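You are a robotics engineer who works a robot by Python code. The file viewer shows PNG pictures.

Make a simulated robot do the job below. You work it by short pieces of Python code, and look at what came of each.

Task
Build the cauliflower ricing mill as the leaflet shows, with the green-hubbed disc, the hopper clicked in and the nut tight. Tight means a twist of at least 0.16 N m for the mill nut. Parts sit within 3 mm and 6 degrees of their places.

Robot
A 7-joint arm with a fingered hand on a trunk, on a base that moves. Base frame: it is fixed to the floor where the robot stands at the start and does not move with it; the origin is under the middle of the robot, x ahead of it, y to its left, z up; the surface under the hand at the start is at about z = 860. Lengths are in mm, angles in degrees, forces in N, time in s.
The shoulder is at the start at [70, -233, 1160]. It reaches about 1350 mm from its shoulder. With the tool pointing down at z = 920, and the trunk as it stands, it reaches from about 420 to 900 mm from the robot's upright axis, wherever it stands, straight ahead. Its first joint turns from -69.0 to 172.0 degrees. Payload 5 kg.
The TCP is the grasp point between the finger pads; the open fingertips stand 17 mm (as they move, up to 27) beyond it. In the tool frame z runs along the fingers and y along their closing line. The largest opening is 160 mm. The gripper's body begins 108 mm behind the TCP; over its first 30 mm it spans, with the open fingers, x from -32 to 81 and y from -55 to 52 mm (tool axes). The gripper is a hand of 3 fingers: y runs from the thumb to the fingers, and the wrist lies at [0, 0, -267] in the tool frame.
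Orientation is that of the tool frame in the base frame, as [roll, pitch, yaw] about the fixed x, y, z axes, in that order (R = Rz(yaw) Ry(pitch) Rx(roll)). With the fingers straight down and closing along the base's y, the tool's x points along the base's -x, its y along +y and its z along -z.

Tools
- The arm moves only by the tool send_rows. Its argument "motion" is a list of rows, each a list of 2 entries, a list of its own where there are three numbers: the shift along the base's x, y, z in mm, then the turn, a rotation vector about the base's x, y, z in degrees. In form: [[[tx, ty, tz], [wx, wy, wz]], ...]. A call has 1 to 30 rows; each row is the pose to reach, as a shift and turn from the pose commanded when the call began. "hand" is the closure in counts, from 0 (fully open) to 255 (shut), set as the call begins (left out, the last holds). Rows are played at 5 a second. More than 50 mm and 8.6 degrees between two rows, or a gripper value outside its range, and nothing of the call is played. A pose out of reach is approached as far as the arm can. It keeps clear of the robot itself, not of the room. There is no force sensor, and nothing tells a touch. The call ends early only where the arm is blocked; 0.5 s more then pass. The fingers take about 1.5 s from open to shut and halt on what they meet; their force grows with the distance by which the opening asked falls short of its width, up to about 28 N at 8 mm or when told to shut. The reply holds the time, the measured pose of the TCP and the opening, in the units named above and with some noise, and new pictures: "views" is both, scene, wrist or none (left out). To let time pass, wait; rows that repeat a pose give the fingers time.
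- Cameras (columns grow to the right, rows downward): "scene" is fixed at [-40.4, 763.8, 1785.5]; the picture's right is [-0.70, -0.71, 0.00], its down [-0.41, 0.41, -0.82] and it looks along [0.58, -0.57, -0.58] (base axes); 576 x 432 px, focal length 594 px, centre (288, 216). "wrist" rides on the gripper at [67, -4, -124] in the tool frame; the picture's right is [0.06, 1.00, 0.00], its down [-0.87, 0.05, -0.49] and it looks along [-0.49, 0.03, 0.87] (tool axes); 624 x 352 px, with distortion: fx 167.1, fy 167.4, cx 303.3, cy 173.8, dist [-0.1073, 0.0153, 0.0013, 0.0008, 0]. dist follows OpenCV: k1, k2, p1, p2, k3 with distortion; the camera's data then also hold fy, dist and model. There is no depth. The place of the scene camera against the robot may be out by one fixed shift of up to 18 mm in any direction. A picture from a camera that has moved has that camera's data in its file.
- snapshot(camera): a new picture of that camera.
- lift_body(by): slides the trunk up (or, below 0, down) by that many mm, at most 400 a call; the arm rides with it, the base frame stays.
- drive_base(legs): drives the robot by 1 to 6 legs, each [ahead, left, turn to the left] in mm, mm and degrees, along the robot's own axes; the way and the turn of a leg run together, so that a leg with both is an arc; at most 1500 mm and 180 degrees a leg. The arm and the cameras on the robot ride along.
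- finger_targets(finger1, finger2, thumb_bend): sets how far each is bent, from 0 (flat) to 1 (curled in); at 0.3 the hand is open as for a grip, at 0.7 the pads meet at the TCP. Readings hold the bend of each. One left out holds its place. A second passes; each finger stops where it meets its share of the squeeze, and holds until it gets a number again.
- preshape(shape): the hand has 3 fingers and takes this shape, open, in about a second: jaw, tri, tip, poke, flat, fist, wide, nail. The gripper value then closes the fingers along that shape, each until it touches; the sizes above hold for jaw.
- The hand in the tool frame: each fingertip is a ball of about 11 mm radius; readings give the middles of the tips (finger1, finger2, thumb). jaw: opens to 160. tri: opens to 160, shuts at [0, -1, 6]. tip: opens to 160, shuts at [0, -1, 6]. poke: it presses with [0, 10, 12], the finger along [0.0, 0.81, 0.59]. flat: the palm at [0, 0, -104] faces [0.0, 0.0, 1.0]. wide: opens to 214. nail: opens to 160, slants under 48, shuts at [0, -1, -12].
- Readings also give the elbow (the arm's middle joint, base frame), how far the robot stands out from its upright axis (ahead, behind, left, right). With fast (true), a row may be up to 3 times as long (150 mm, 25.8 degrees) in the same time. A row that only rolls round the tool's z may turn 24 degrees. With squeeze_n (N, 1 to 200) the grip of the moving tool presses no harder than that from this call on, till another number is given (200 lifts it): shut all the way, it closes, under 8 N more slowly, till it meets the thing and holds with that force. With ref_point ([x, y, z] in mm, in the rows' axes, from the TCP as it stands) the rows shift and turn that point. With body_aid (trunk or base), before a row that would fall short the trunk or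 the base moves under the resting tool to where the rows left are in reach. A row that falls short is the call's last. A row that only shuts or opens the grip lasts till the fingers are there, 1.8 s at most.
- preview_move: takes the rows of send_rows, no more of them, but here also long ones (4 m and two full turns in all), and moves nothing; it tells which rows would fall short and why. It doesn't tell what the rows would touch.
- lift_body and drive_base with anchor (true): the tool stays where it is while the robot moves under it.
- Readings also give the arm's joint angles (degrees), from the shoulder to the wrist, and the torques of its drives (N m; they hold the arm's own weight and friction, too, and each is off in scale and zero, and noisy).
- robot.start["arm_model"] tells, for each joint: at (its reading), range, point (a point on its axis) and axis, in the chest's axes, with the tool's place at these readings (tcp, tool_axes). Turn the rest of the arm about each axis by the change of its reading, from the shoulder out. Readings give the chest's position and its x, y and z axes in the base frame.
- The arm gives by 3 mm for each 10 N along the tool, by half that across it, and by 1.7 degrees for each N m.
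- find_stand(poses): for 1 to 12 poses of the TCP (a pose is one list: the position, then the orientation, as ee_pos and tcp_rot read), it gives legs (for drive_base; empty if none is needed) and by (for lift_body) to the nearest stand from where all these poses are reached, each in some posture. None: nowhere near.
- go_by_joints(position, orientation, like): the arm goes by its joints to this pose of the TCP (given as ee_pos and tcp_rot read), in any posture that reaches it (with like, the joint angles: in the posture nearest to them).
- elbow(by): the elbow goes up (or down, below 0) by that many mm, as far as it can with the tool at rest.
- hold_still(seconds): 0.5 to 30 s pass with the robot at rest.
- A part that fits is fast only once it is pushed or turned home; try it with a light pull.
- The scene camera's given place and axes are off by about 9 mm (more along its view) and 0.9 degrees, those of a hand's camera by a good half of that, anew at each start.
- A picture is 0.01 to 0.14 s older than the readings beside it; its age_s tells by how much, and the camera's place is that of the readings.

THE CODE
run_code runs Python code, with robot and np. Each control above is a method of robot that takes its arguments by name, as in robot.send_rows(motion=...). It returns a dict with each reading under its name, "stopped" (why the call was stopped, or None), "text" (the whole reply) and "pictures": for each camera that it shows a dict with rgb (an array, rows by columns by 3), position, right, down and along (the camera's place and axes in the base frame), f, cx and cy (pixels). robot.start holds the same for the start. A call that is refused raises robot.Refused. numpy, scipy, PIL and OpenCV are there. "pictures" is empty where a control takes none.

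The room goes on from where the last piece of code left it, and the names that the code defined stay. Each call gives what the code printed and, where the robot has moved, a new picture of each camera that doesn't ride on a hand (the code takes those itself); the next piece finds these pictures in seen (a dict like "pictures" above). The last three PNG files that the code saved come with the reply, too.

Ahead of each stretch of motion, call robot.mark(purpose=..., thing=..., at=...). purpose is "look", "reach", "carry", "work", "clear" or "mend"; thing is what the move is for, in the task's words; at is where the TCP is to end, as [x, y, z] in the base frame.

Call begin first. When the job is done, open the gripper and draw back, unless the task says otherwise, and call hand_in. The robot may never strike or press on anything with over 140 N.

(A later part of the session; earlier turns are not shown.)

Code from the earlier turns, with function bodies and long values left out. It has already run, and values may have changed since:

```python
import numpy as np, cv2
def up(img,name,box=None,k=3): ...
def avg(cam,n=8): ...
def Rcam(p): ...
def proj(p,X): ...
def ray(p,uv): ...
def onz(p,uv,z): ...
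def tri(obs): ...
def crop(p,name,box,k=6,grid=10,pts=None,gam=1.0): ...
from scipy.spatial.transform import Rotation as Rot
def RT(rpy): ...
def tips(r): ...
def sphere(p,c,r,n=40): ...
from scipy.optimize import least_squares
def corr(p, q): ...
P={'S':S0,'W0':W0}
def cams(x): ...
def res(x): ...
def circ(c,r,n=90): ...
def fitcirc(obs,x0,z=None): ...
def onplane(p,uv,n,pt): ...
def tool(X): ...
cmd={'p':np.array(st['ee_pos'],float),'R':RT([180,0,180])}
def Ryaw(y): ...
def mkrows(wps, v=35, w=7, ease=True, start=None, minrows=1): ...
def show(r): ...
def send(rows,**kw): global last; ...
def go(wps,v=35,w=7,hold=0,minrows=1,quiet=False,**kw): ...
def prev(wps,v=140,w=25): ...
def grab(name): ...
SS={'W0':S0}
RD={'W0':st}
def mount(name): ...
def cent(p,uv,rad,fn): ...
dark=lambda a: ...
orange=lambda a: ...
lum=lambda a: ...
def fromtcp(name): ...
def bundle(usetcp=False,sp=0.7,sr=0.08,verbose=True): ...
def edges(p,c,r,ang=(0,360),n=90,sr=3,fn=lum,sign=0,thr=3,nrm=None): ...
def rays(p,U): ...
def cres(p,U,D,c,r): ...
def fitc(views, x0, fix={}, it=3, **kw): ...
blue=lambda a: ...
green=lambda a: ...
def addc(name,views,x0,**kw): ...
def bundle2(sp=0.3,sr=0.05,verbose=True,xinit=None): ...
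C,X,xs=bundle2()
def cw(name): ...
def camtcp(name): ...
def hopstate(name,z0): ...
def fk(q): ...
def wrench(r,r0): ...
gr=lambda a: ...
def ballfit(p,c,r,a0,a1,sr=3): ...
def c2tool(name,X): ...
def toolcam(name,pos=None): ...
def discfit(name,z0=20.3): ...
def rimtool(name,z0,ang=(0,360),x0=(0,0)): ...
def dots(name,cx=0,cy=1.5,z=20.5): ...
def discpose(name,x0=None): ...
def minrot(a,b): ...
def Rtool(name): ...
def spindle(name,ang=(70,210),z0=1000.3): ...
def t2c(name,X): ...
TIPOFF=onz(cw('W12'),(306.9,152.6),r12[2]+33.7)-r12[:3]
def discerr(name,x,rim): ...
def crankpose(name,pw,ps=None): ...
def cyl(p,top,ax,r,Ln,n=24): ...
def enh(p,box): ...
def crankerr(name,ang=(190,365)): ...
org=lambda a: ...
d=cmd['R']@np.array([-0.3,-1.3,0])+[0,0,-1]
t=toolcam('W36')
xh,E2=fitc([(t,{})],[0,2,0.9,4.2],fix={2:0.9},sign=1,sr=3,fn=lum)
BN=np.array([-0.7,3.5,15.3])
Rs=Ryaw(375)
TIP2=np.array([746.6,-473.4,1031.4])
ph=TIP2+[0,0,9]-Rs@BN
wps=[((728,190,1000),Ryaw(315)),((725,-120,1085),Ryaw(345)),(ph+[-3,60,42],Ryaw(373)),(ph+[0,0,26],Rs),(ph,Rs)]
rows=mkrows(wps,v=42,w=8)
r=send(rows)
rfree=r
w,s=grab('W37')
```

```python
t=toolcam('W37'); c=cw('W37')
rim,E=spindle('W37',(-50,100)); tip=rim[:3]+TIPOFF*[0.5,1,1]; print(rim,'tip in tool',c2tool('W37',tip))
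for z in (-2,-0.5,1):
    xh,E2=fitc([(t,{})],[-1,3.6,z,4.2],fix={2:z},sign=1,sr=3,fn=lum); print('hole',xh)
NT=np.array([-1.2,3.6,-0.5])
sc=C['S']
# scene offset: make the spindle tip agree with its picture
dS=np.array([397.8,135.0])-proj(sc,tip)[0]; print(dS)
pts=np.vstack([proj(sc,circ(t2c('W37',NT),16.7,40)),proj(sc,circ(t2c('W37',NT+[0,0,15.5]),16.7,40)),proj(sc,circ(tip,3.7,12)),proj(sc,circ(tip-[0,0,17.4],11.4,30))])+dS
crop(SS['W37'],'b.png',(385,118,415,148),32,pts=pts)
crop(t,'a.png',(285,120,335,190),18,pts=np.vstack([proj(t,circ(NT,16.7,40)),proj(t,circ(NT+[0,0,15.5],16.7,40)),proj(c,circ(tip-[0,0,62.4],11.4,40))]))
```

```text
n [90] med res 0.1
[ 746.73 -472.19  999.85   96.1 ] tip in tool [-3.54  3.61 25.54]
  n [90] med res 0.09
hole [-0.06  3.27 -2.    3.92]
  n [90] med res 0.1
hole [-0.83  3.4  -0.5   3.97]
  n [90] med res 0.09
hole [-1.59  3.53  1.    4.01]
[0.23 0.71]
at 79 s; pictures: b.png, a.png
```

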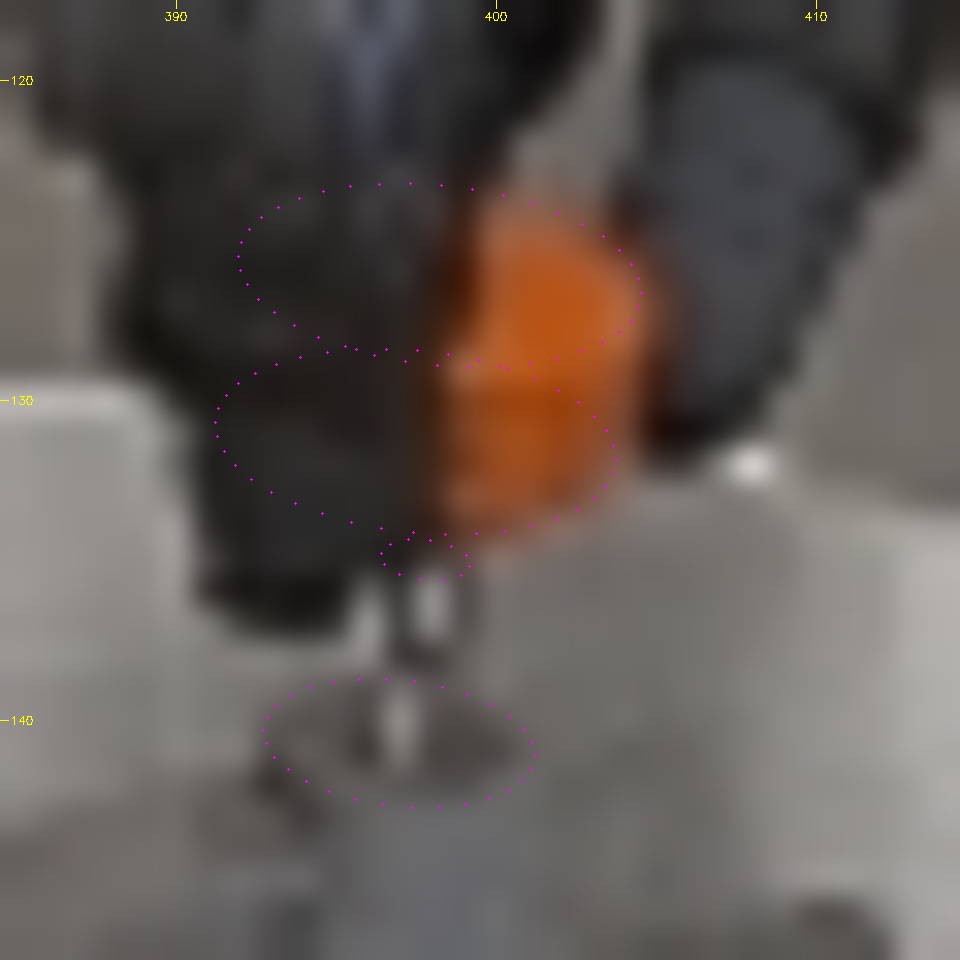

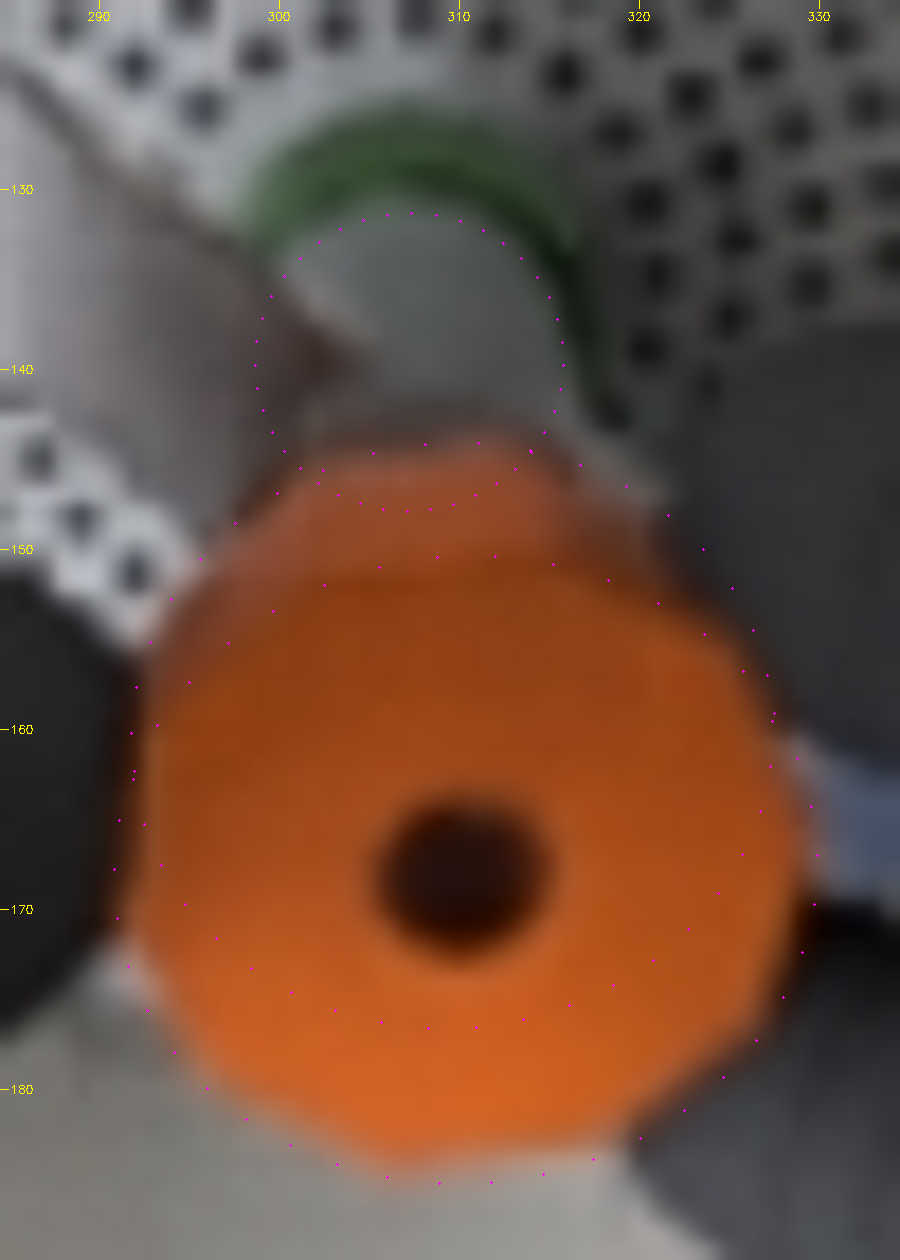

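```python
NT=np.array([-1.7,3.55,1.2]); BN=np.array([-1.4,3.6,16.7])
def nuterr(name,ang=None,show_=True):
    yaw=RD[name]['tcp_rot'][2]
    rim,E=spindle(name,(yaw-75,yaw+75)); tip=rim[:3]+TIPOFF*[0.5,1,1]; tt=c2tool(name,tip)
    t=toolcam(name); xh,E2=fitc([(t,{})],[NT[0],NT[1],NT[2],4.1],fix={2:NT[2]},sign=1,sr=3,fn=lum)
    print(name,'tip in tool',tt,'hole',xh,'bottom-tip(base)',t2c(name,BN)-tip,'camtcp',camtcp(name)); return tt,tip,E+E2
d=cmd['R']@np.array([-1.8,0,0])
r=send([[list(d*f+[0,0,z]),[0,0,0]] for f,z in ((.7,-2),(1,-4.5),(1,-6.5))]); show(r); print(wrench(r,rfree))
w,s=grab('W38'); tt,tip,E=nuterr('W38')
def sceneov(name,tip,fn='b.png',NT_=None):
    NT_=NT if NT_ is None else NT_
    dS=np.array([397.8,135.0])-proj(sc,tip)[0]
    pts=np.vstack([proj(sc,circ(t2c(name,NT_),16.7,40)),proj(sc,circ(t2c(name,NT_+[0,0,15.5]),16.7,40)),proj(sc,circ(tip,3.7,12)),proj(sc,circ(tip-[0,0,17.4],11.4,30))])+dS
    crop(SS[name],fn,(380,120,415,152),28,pts=pts)
sceneov('W38',tip)
```

```text
t 79.9 pos [743.8, -467.8, 1051.2] rot [-179.9, 0.1, 14.8] open 25.6 stop None
  q [145.5, 44.4, -146.2, 99.1, -73.0, 33.6, -154.0] tau [35.81, -21.45, 14.2, -7.28, -0.36, 0.57, -0.17] tips [[15.9, 22.9, 6.4], [-14.6, 22.5, 5.8], [-0.3, -22.1, 3.6]]
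[-3.63  1.23 -1.21 -0.12 -0.61 -0.04]
  n [90] med res 0.09
  n [90] med res 0.1
W38 tip in tool [-0.88  3.85 17.99] hole [-1.77  3.49  1.2   3.98] bottom-tip(base) [-0.57  0.1   1.29] camtcp [ 745.76 -468.43 1050.39]
at 80 s; pictures: scene, b.png
```

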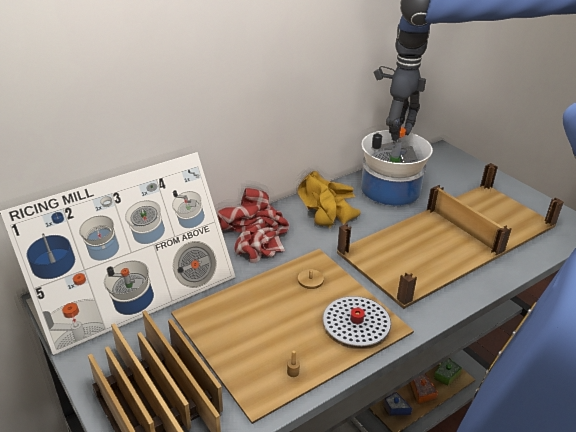

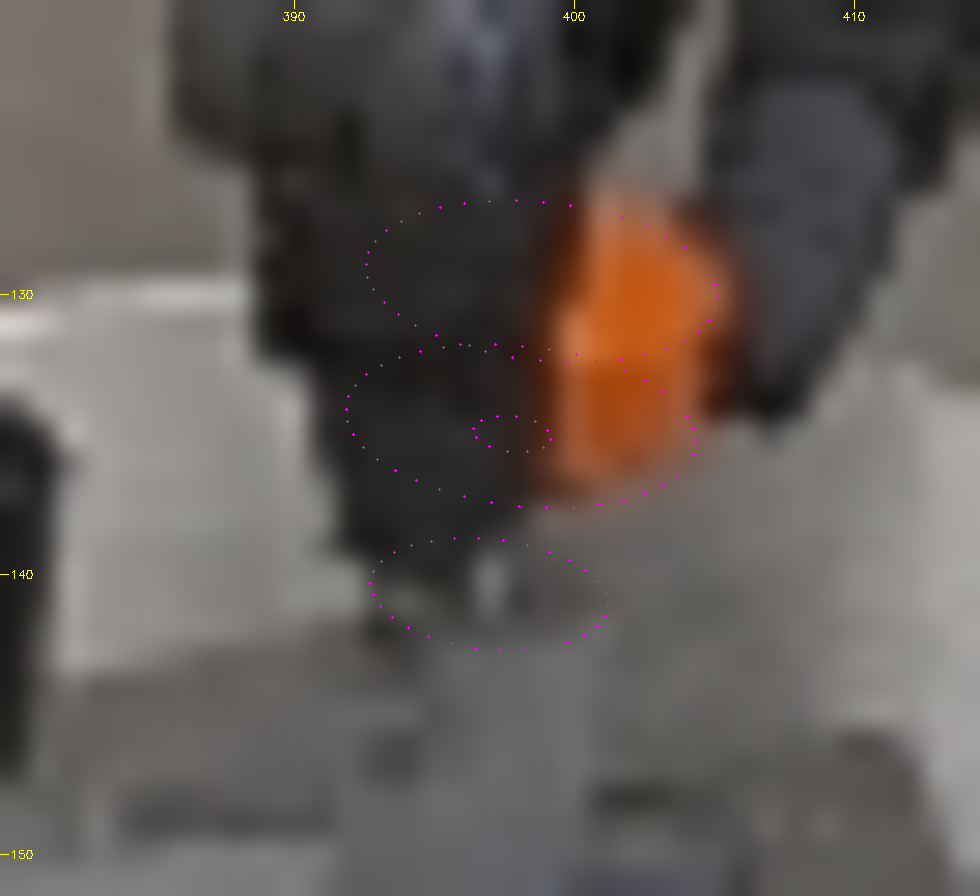

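```python
r=send([[[0.55,0,z],[0,0,0]] for z in (-0.8,-2.5,-4.5,-6)]); show(r); print(wrench(r,rfree))
w,s=grab('W39'); tt,tip,E=nuterr('W39'); sceneov('W39',tip)
t=toolcam('W39')
crop(t,'a.png',(285,120,335,190),14,pts=np.vstack([proj(t,circ(NT,16.7,40)),proj(t,circ(NT+[0,0,15.5],16.7,40))]))
```

```text
t 81.0 pos [744.6, -468.4, 1048.1] rot [-179.9, 0.1, 14.8] open 25.6 stop None
  q [145.1, 44.6, -146.2, 99.2, -72.7, 33.2, -153.8] tau [35.49, -21.73, 13.98, -7.74, -0.35, 0.54, -0.24] tips [[15.9, 22.9, 6.4], [-14.6, 22.5, 5.8], [-0.3, -22.1, 3.6]]
[-2.26  0.63 -1.06 -0.05 -0.19  0.03]
  n [90] med res 0.1
  n [90] med res 0.1
W39 tip in tool [-0.8   3.47 12.28] hole [-1.63  3.37  1.2   3.99] bottom-tip(base) [-0.54 -0.27 -4.42] camtcp [ 744.9  -467.79 1044.55]
at 81 s; pictures: scene, b.png, a.png
```

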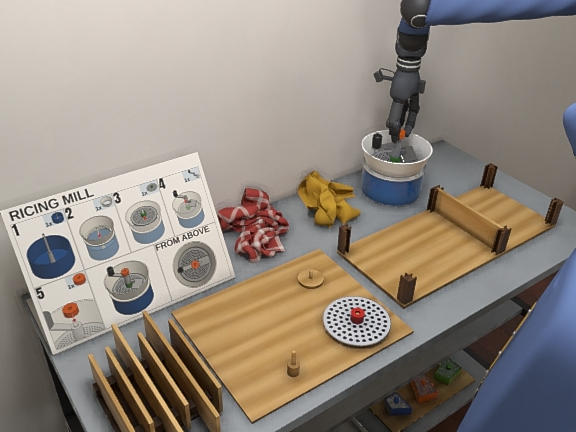

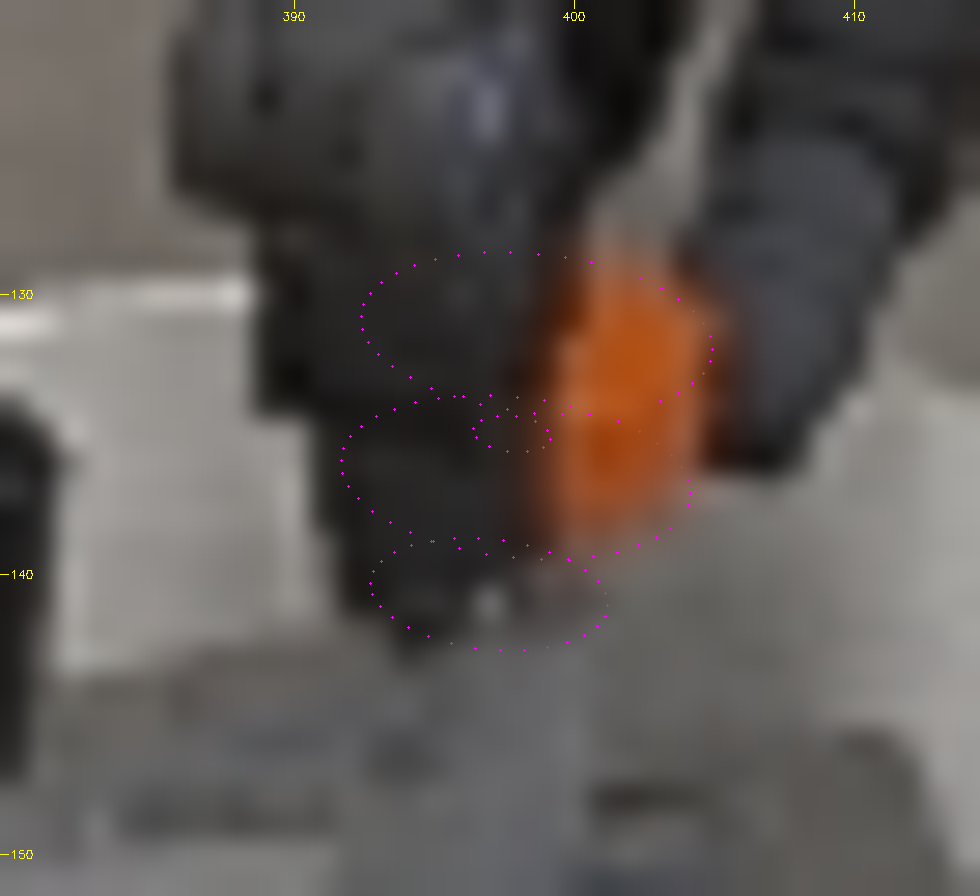

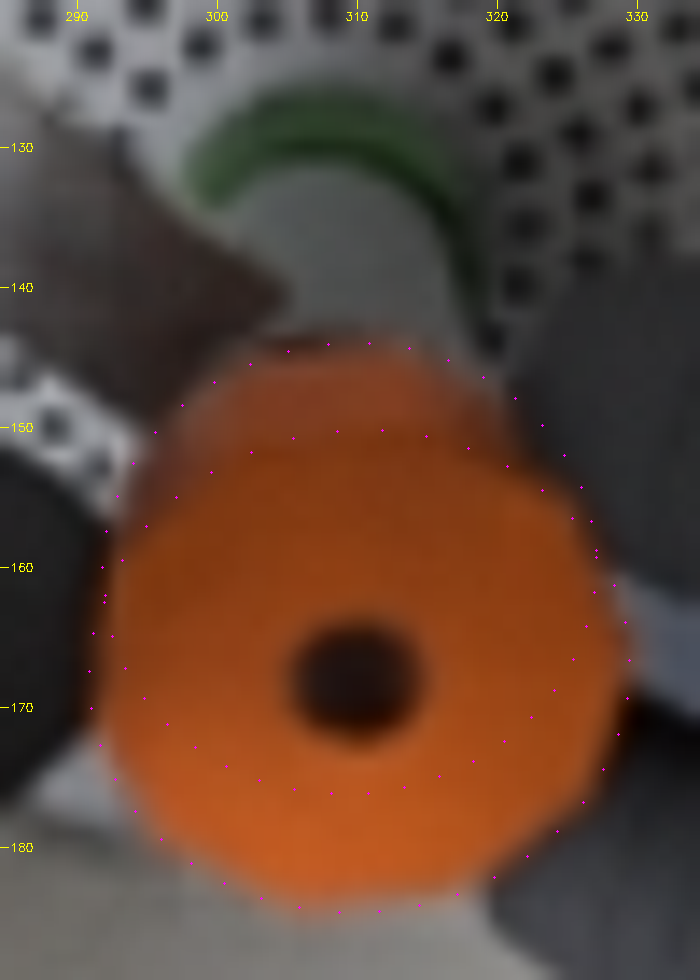

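```python
r=send([[[0.3,0.15,z],[0,0,0]] for z in (-1.5,-3,-4)]); show(r); print(wrench(r,rfree))
w,s=grab('W40'); tt,tip,E=nuterr('W40'); sceneov('W40',tip)
t=toolcam('W40')
crop(t,'a.png',(285,120,335,190),14,pts=np.vstack([proj(t,circ(NT,16.7,40)),proj(t,circ(NT+[0,0,15.5],16.7,40))]))
```

```text
t 81.7 pos [745.7, -468.2, 1043.7] rot [-179.9, 0.1, 14.8] open 25.6 stop None
  q [144.8, 44.7, -146.2, 99.2, -72.6, 33.0, -153.7] tau [35.37, -21.87, 13.23, -7.39, -0.42, 0.49, -0.18] tips [[15.9, 22.9, 6.4], [-14.8, 23.9, 5.3], [-0.3, -22.1, 3.6]]
[-2.68  0.67 -2.07 -0.12 -0.32 -0.03]
  n [90] med res 0.1
  n [90] med res 0.1
W40 tip in tool [-1.55  3.36  8.96] hole [-1.49  3.1   1.2   4.08] bottom-tip(base) [ 0.22 -0.2  -7.74] camtcp [ 746.   -469.34 1042.35]
at 82 s; pictures: scene, b.png, a.png
```

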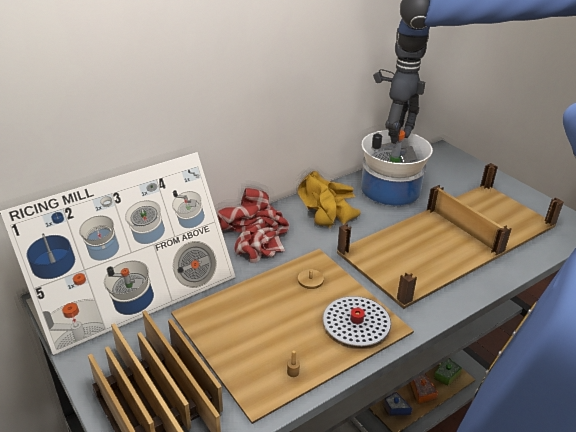

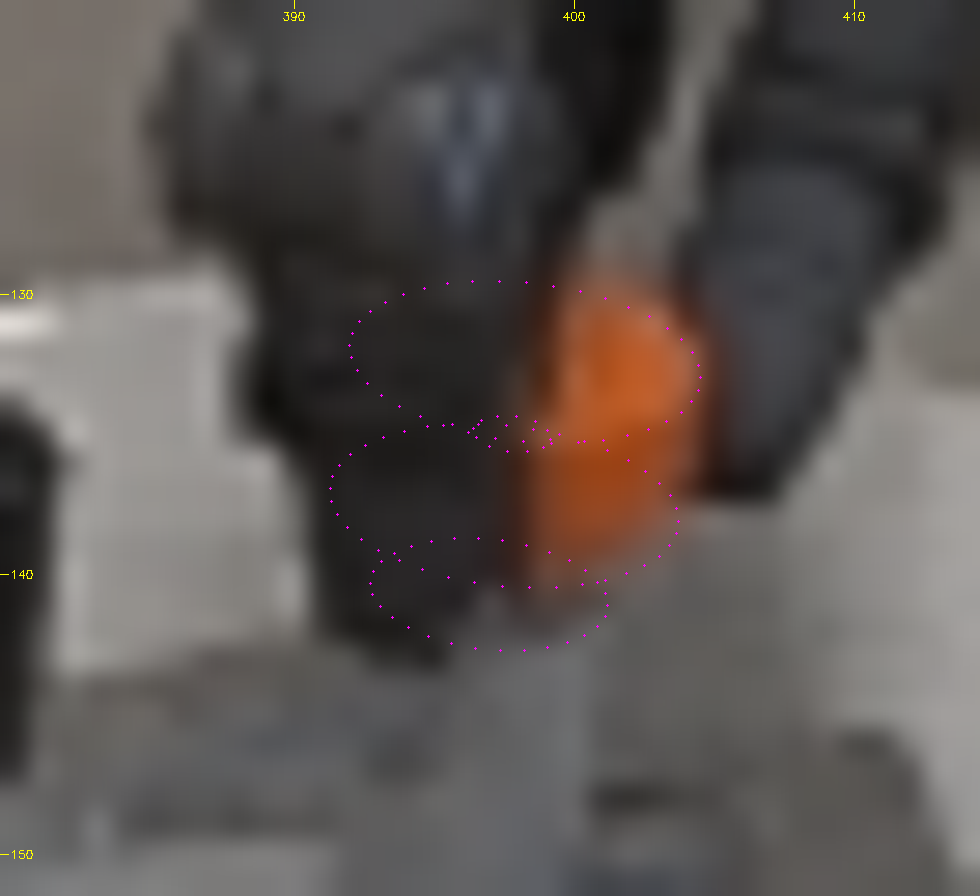

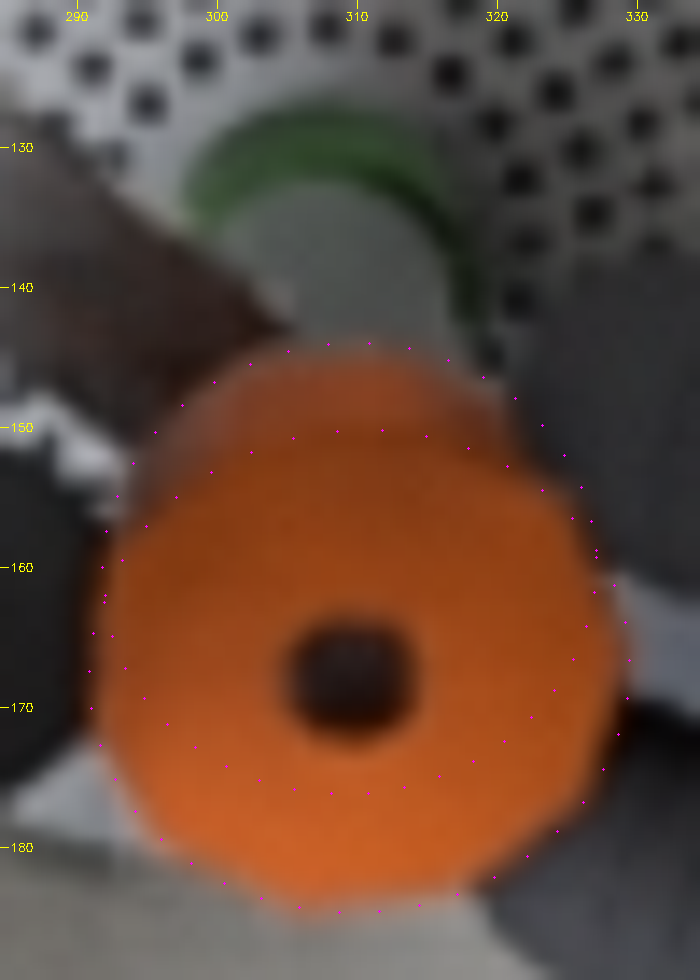

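```python
r=send([[[0,0,z],[0,0,0]] for z in (-1.5,-3)]); show(r); print(wrench(r,rfree))
w,s=grab('W41'); tt,tip,E=nuterr('W41'); sceneov('W41',tip)
t=toolcam('W41')
crop(t,'a.png',(285,120,335,190),14,pts=np.vstack([proj(t,circ(NT,16.7,40)),proj(t,circ(NT+[0,0,15.5],16.7,40))]))
```

```text
t 82.4 pos [745.3, -469.1, 1041.8] rot [180.0, 0.0, 14.8] open 25.9 stop None
  q [144.7, 44.8, -146.1, 99.3, -72.5, 32.7, -153.6] tau [30.56, -20.48, 10.58, -5.14, -0.86, 1.04, -0.19] tips [[15.9, 22.9, 6.4], [-14.8, 23.9, 5.3], [-0.3, -22.1, 3.6]]
[-4.04  0.76 -8.22 -0.01 -0.03 -0.02]
  n [90] med res 0.1
  n [90] med res 0.1
W41 tip in tool [-1.5   3.11  8.15] hole [-1.77  3.07  1.2   4.13] bottom-tip(base) [ 0.25 -0.45 -8.55] camtcp [ 745.79 -468.11 1040.44]
at 82 s; pictures: scene, b.png, a.png
```

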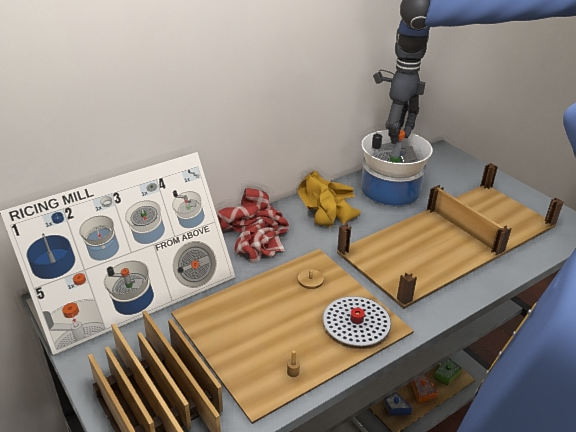

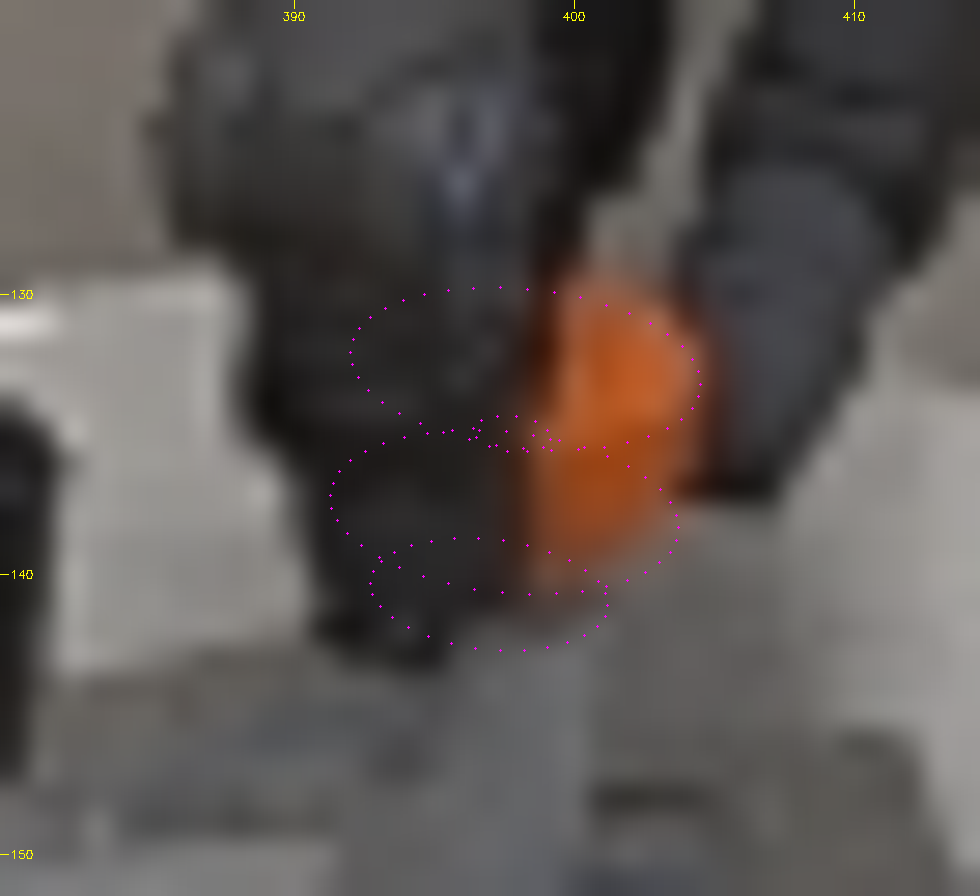

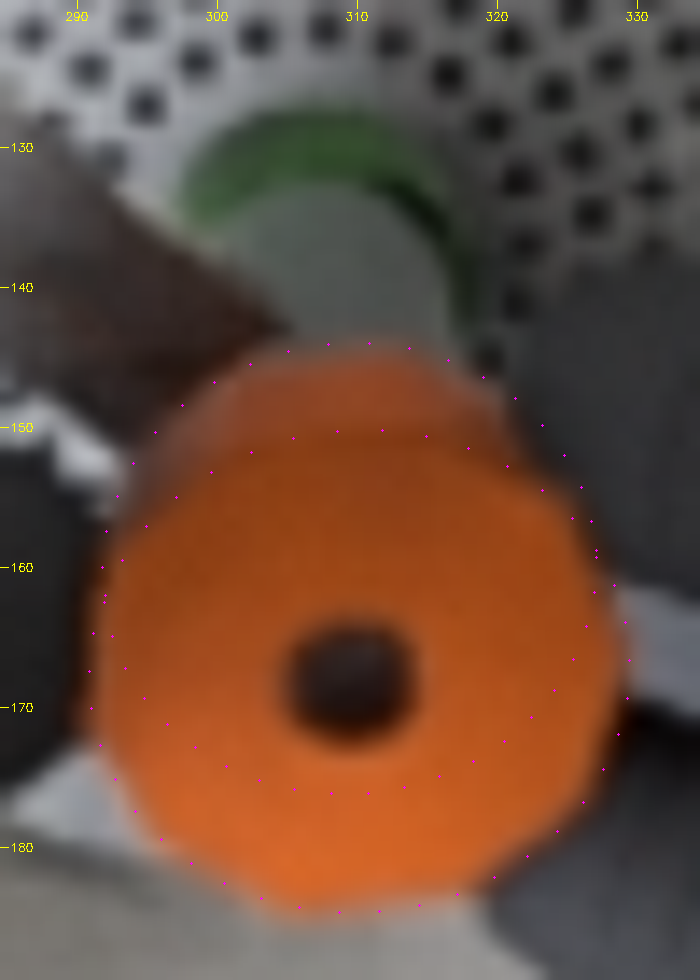

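```python
robot.mark(purpose='work',thing='mill nut',at=[747,-474,1032])
AXN=np.array([-1.55,3.2,0.])
def turnrows(angles,dz,axn=None,dxy=(0,0)):
    a=cmd['R']@(AXN if axn is None else axn); rows=[]
    for th,z in zip(angles,dz):
        Rz=Rot.from_rotvec([0,0,np.radians(-th)]).as_matrix(); f=min(1,abs(th)/max(1e-6,min(abs(angles[-1]),30)))
        rows.append([list(map(float,a-Rz@a+[dxy[0]*f,dxy[1]*f,z])),[0.,0.,float(-th)]])
    return rows
ang=np.array([6,18,33,48,63,78,90.])
try:
    r=send(turnrows(ang,-ang/90*0.5))
except robot.Refused as ex:
    print('refused',ex); r=None
if r:
    show(r); print(wrench(r,rfree))
    w,s=grab('W42'); tt,tip,E=nuterr('W42'); sceneov('W42',tip)
    crop(w,'a.png',(200,30,420,260),5,pts=np.vstack(E))
```

```text
t 84.1 pos [747.8, -471.3, 1041.7] rot [-179.7, 0.1, -75.0] open 26.5 stop None
  q [140.2, 48.3, -137.7, 97.8, -79.3, 29.2, -66.2] tau [30.16, -18.36, 9.64, -5.45, -2.01, -0.02, -0.47] tips [[15.2, 20.8, 5.9], [-13.9, 21.4, 5.3], [0.1, -23.9, 4.1]]
[-7.02 -2.66 -8.27 -0.46 -0.77  0.26]
  n [90] med res 0.1
  n [65] med res 0.11
W42 tip in tool [-1.81  2.5   8.01] hole [-1.84  2.19  1.2   4.74] bottom-tip(base) [-0.91 -0.67 -8.7 ] camtcp [ 749.29 -473.35 1040.38]
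at 84 s; pictures: scene, b.png, a.png
```

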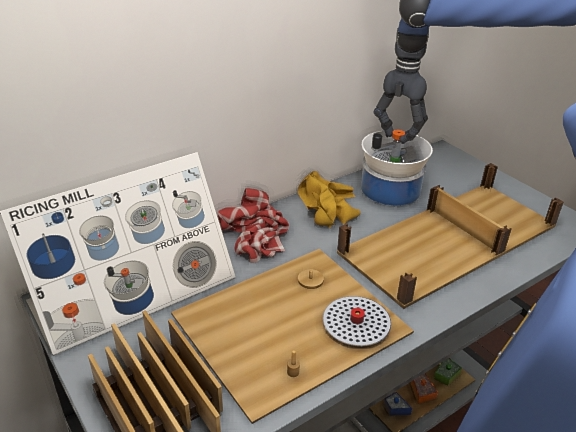

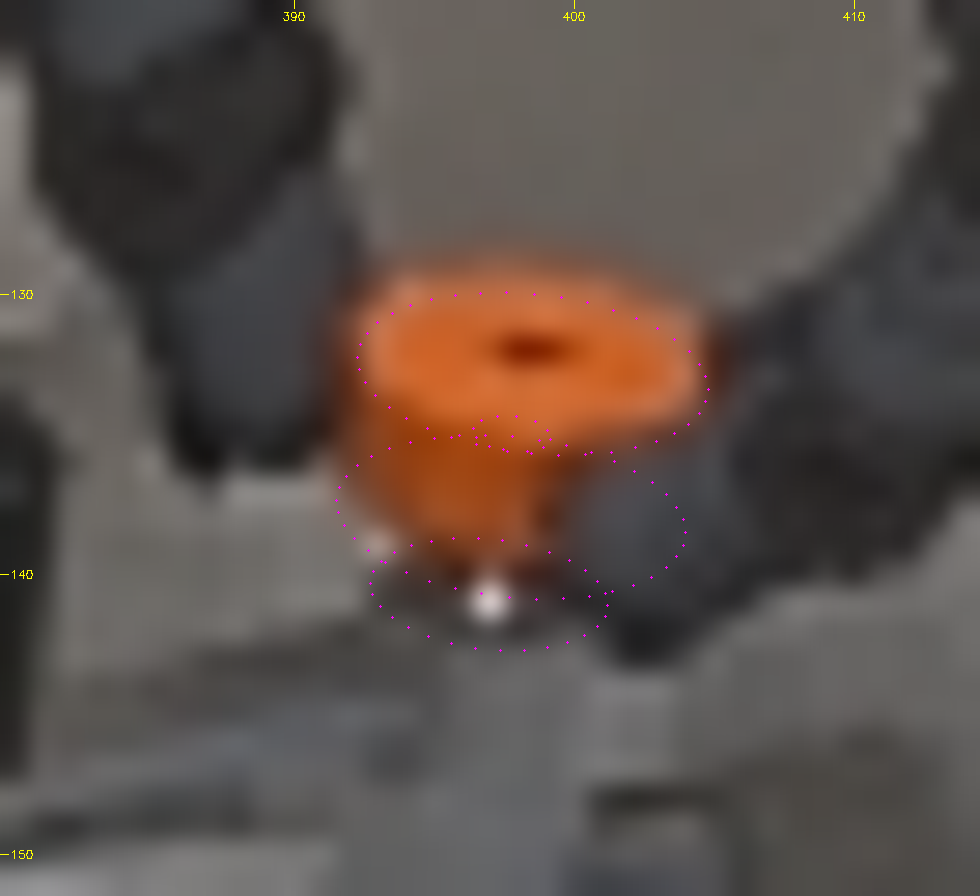

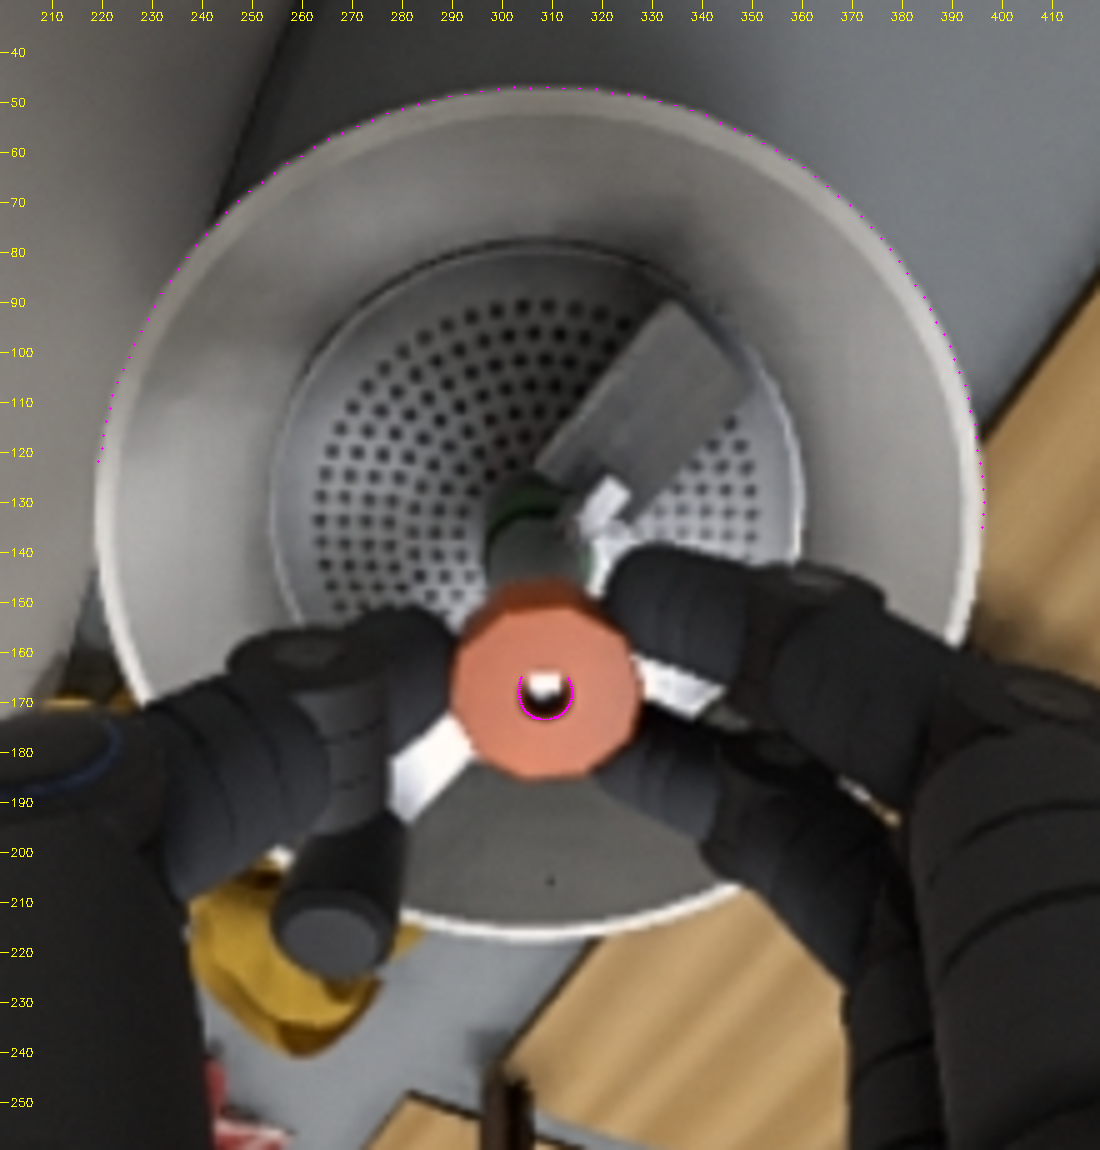

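```python
def polyfit(name,z=None,c0=None,angs=None,N=10):
    t=toolcam(name); z=NT[2] if z is None else z; c0=[-1.7,3.0] if c0 is None else c0
    best=None
    fn=lambda a:a[...,0]-0.6*a[...,2]-0.2*a[...,1]
    E=edges(t,[c0[0],c0[1],z],16.3,n=180,sr=2.6,fn=fn,sign=-1,thr=4)
    Q=np.array([onz(t,q,z) for q in E])[:,:2]
    for ph in np.arange(0,360/N,6):
        def f(x):
            d=Q-x[:2]; a=np.degrees(np.arctan2(d[:,1],d[:,0])); k=(a-x[3])%(360/N)-180/N
            return np.linalg.norm(d,axis=1)*np.cos(np.radians(k))-x[2]*np.cos(np.pi/N)
        o=least_squares(f,[c0[0],c0[1],16.8,ph],loss='cauchy',f_scale=.2)
        if best is None or o.cost<best.cost: best=o
    x=best.x; x[3]%=360/N
    yaw=np.degrees(np.arctan2(Rtool(name)[1,0],Rtool(name)[0,0]))
    print(name,'c',x[:2],'R',round(x[2],2),'corner in tool',round(x[3],1),'yaw',round(yaw,1),'corner in base',round((yaw-x[3])%(360/N),1),'cost',round(best.cost,2),len(Q))
    a=np.radians(x[3]+np.arange(N)*360/N); V=np.c_[x[0]+x[2]*np.cos(a),x[1]+x[2]*np.sin(a),np.full(N,z)]
    return x,proj(t,V),E
for n in ['W34','W35','W36','W37','W38','W39','W40','W41','W42']:
    x,V,E=polyfit(n,c0=[-0.7,-0.1] if n=='W34' else None)
    if n=='W41': crop(P[n],'a.png',(270,125,350,200),14,pts=V,gam=.7)
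    if n=='W42': crop(P[n],'b.png',(270,125,350,200),14,pts=V,gam=.7)
crop(SS['W42'],'c.png',(375,118,420,165),22,gam=.8)
```

```text
W34 c [-0.69 -0.06] R 16.93 corner in tool 2.5 yaw -50.1 corner in base 19.4 cost 1.22 180
W35 c [-1.19  3.13] R 17.06 corner in tool 3.0 yaw -50.1 corner in base 18.9 cost 1.42 180
W36 c [-1.79  3.67] R 17.04 corner in tool 4.5 yaw -50.1 corner in base 17.4 cost 3.2 155
W37 c [-1.35  3.51] R 17.02 corner in tool 7.5 yaw 14.8 corner in base 7.4 cost 1.85 156
W38 c [-1.34  3.45] R 17.04 corner in tool 7.9 yaw 14.9 corner in base 6.9 cost 1.73 157
W39 c [-1.34  3.44] R 17.01 corner in tool 7.8 yaw 14.8 corner in base 7.1 cost 1.56 163
W40 c [-1.36  3.13] R 17.09 corner in tool 7.8 yaw 15.0 corner in base 7.2 cost 1.81 165
W41 c [-1.64  3.17] R 17.16 corner in tool 7.0 yaw 14.9 corner in base 7.9 cost 1.72 160
W42 c [-2.31  2.3 ] R 17.37 corner in tool 8.4 yaw -75.0 corner in base 24.6 cost 2.46 180
at 84 s; pictures: a.png, b.png, c.png
```

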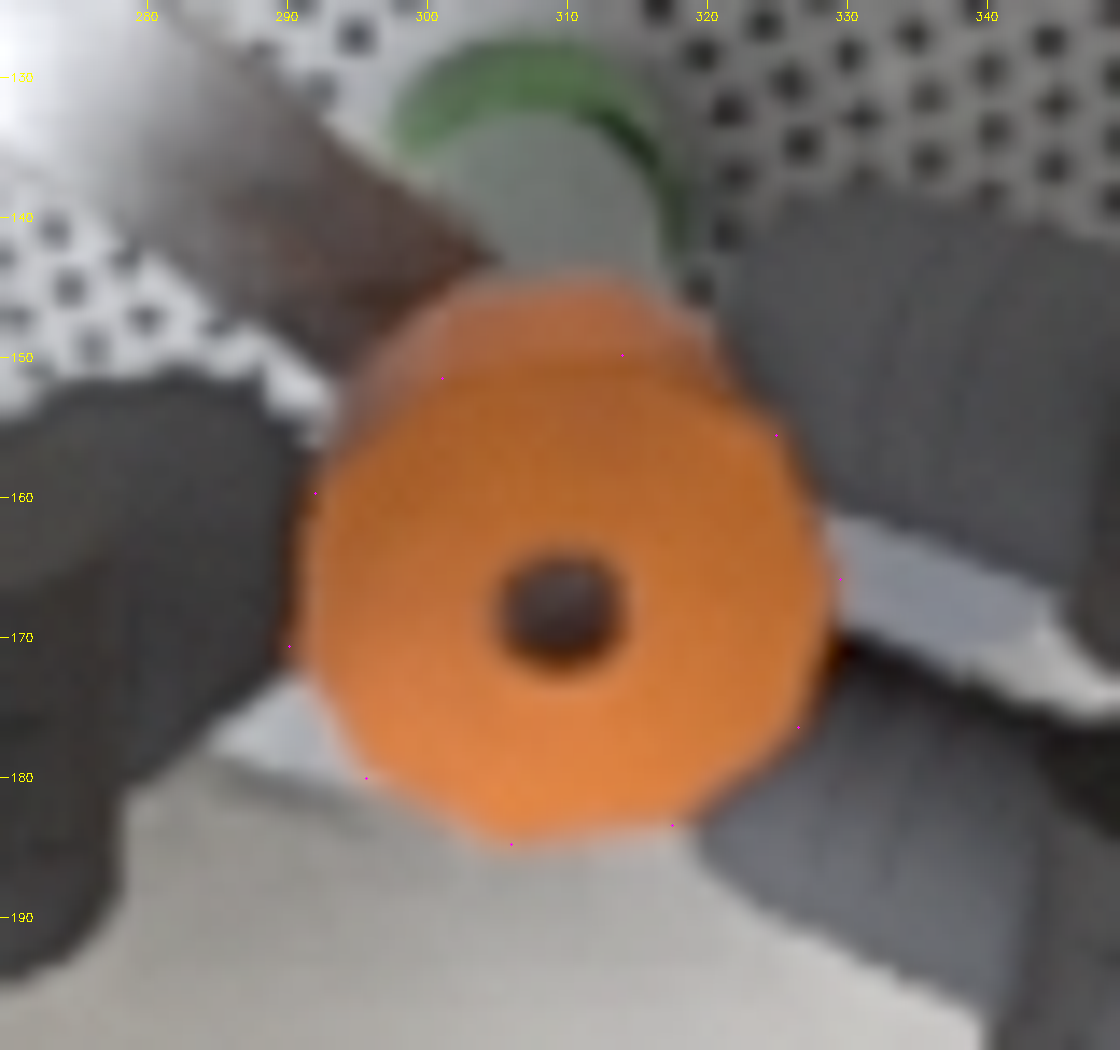

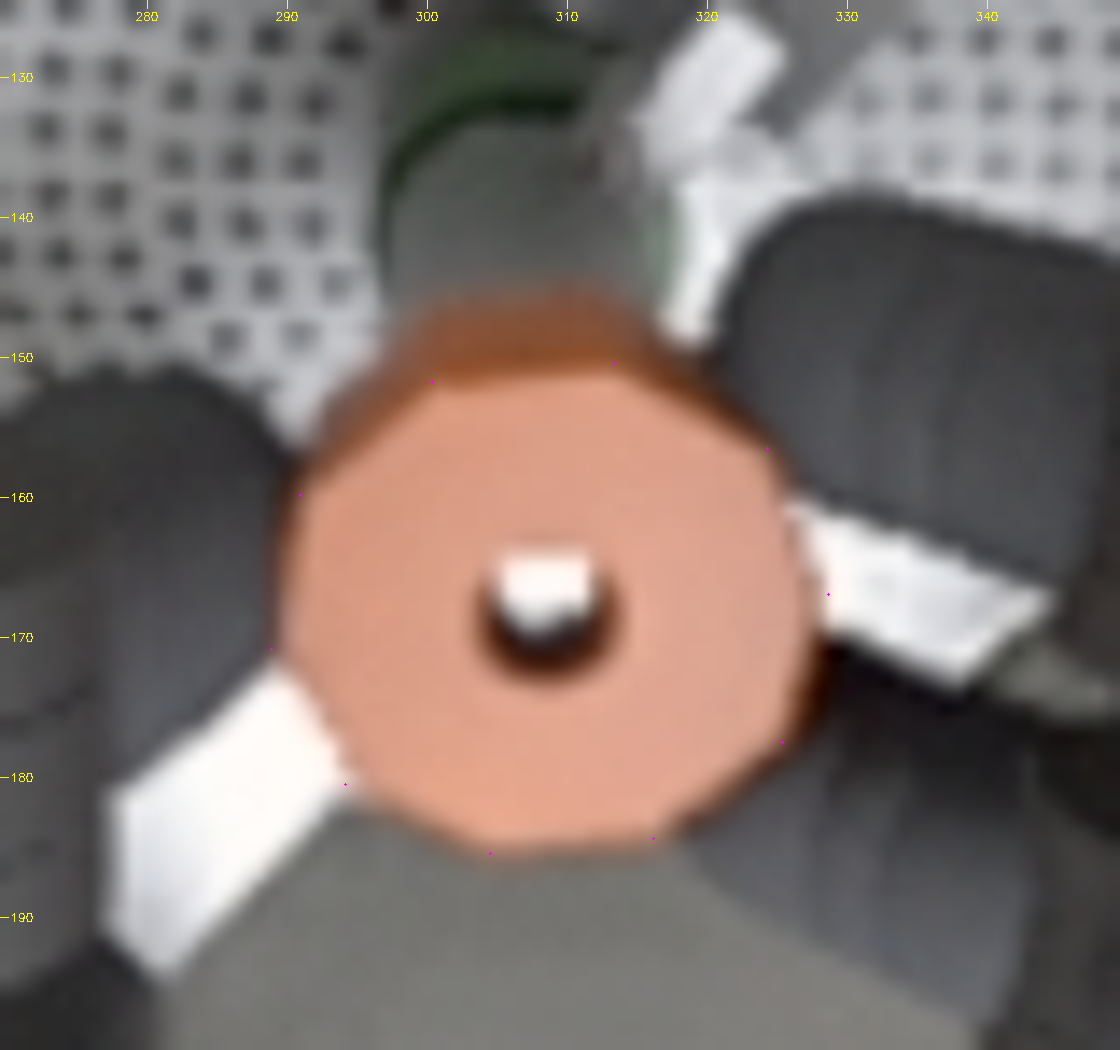

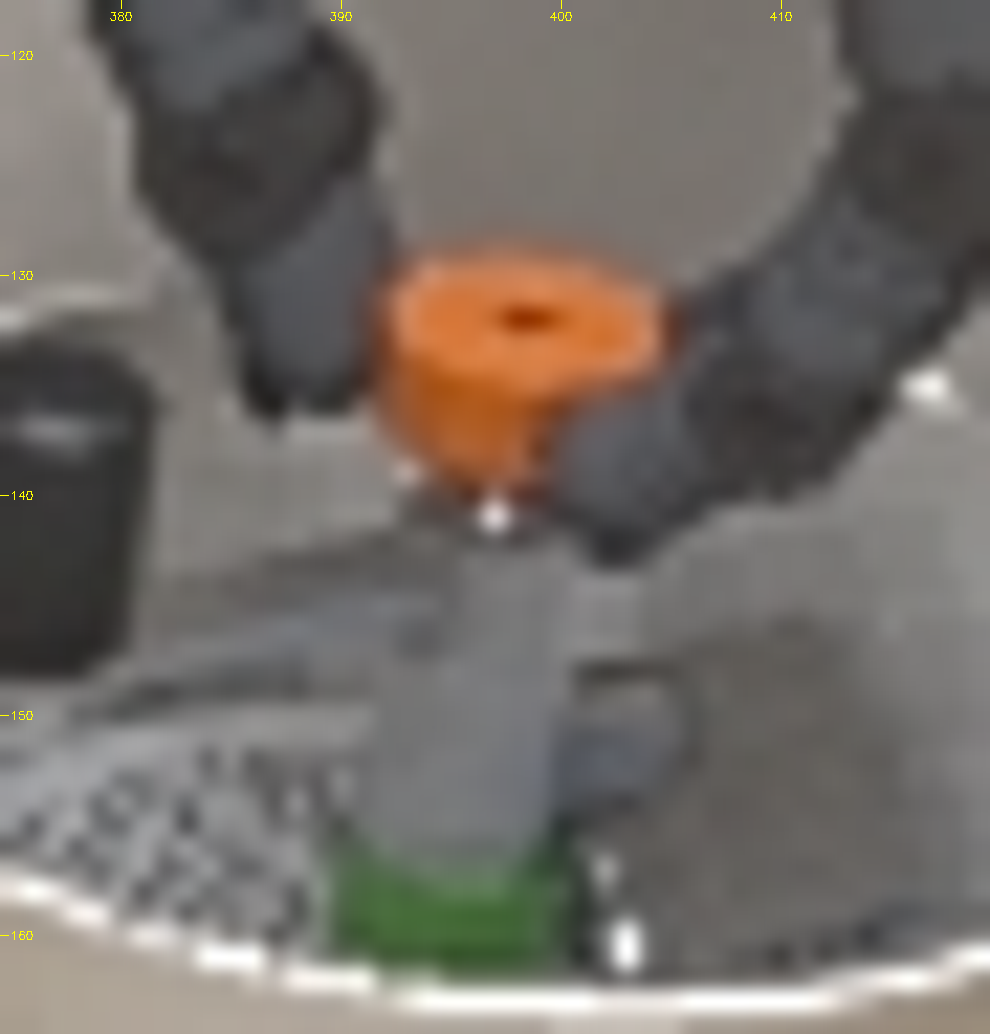

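```python
r=robot.hold_still(seconds=0.5); last=r; show(r); print(wrench(r,rfree))
w,s=grab('W43'); tt,tip,E=nuterr('W43'); x,V,_=polyfit('W43')
def nutscene(name):
    im=SS[name]['rgb'].astype(float); 
    return cent(SS[name],(398.3,132.3),2.5,lambda a:-a[...,0])
print([ (n,nutscene(n)) for n in ('W42','W43')])
crop(s,'c.png',(375,118,420,165),22,gam=.8)
```

```text
t 84.6 pos [747.8, -471.4, 1041.7] rot [-179.7, 0.1, -75.0] open 26.5 stop None
  q [140.2, 48.3, -137.7, 97.8, -79.3, 29.2, -66.3] tau [31.06, -18.15, 9.2, -5.62, -2.04, -0.17, -0.26] tips [[15.8, 19.9, 4.8], [-13.9, 21.4, 5.3], [0.1, -23.9, 4.1]]
[-7.56 -2.94 -8.35 -0.41 -1.11  0.05]
  n [90] med res 0.1
  n [62] med res 0.1
W43 tip in tool [-1.87  2.46  8.02] hole [-2.01  2.19  1.2   4.67] bottom-tip(base) [-0.93 -0.74 -8.69] camtcp [ 749.26 -473.42 1040.4 ]
W43 c [-2.43  2.29] R 17.4 corner in tool 8.4 yaw -75.0 corner in base 24.6 cost 2.61 179
[('W42', (np.float64(398.66), np.float64(131.88))), ('W43', (np.float64(398.69), np.float64(131.94)))]
at 85 s; pictures: scene, c.png
```

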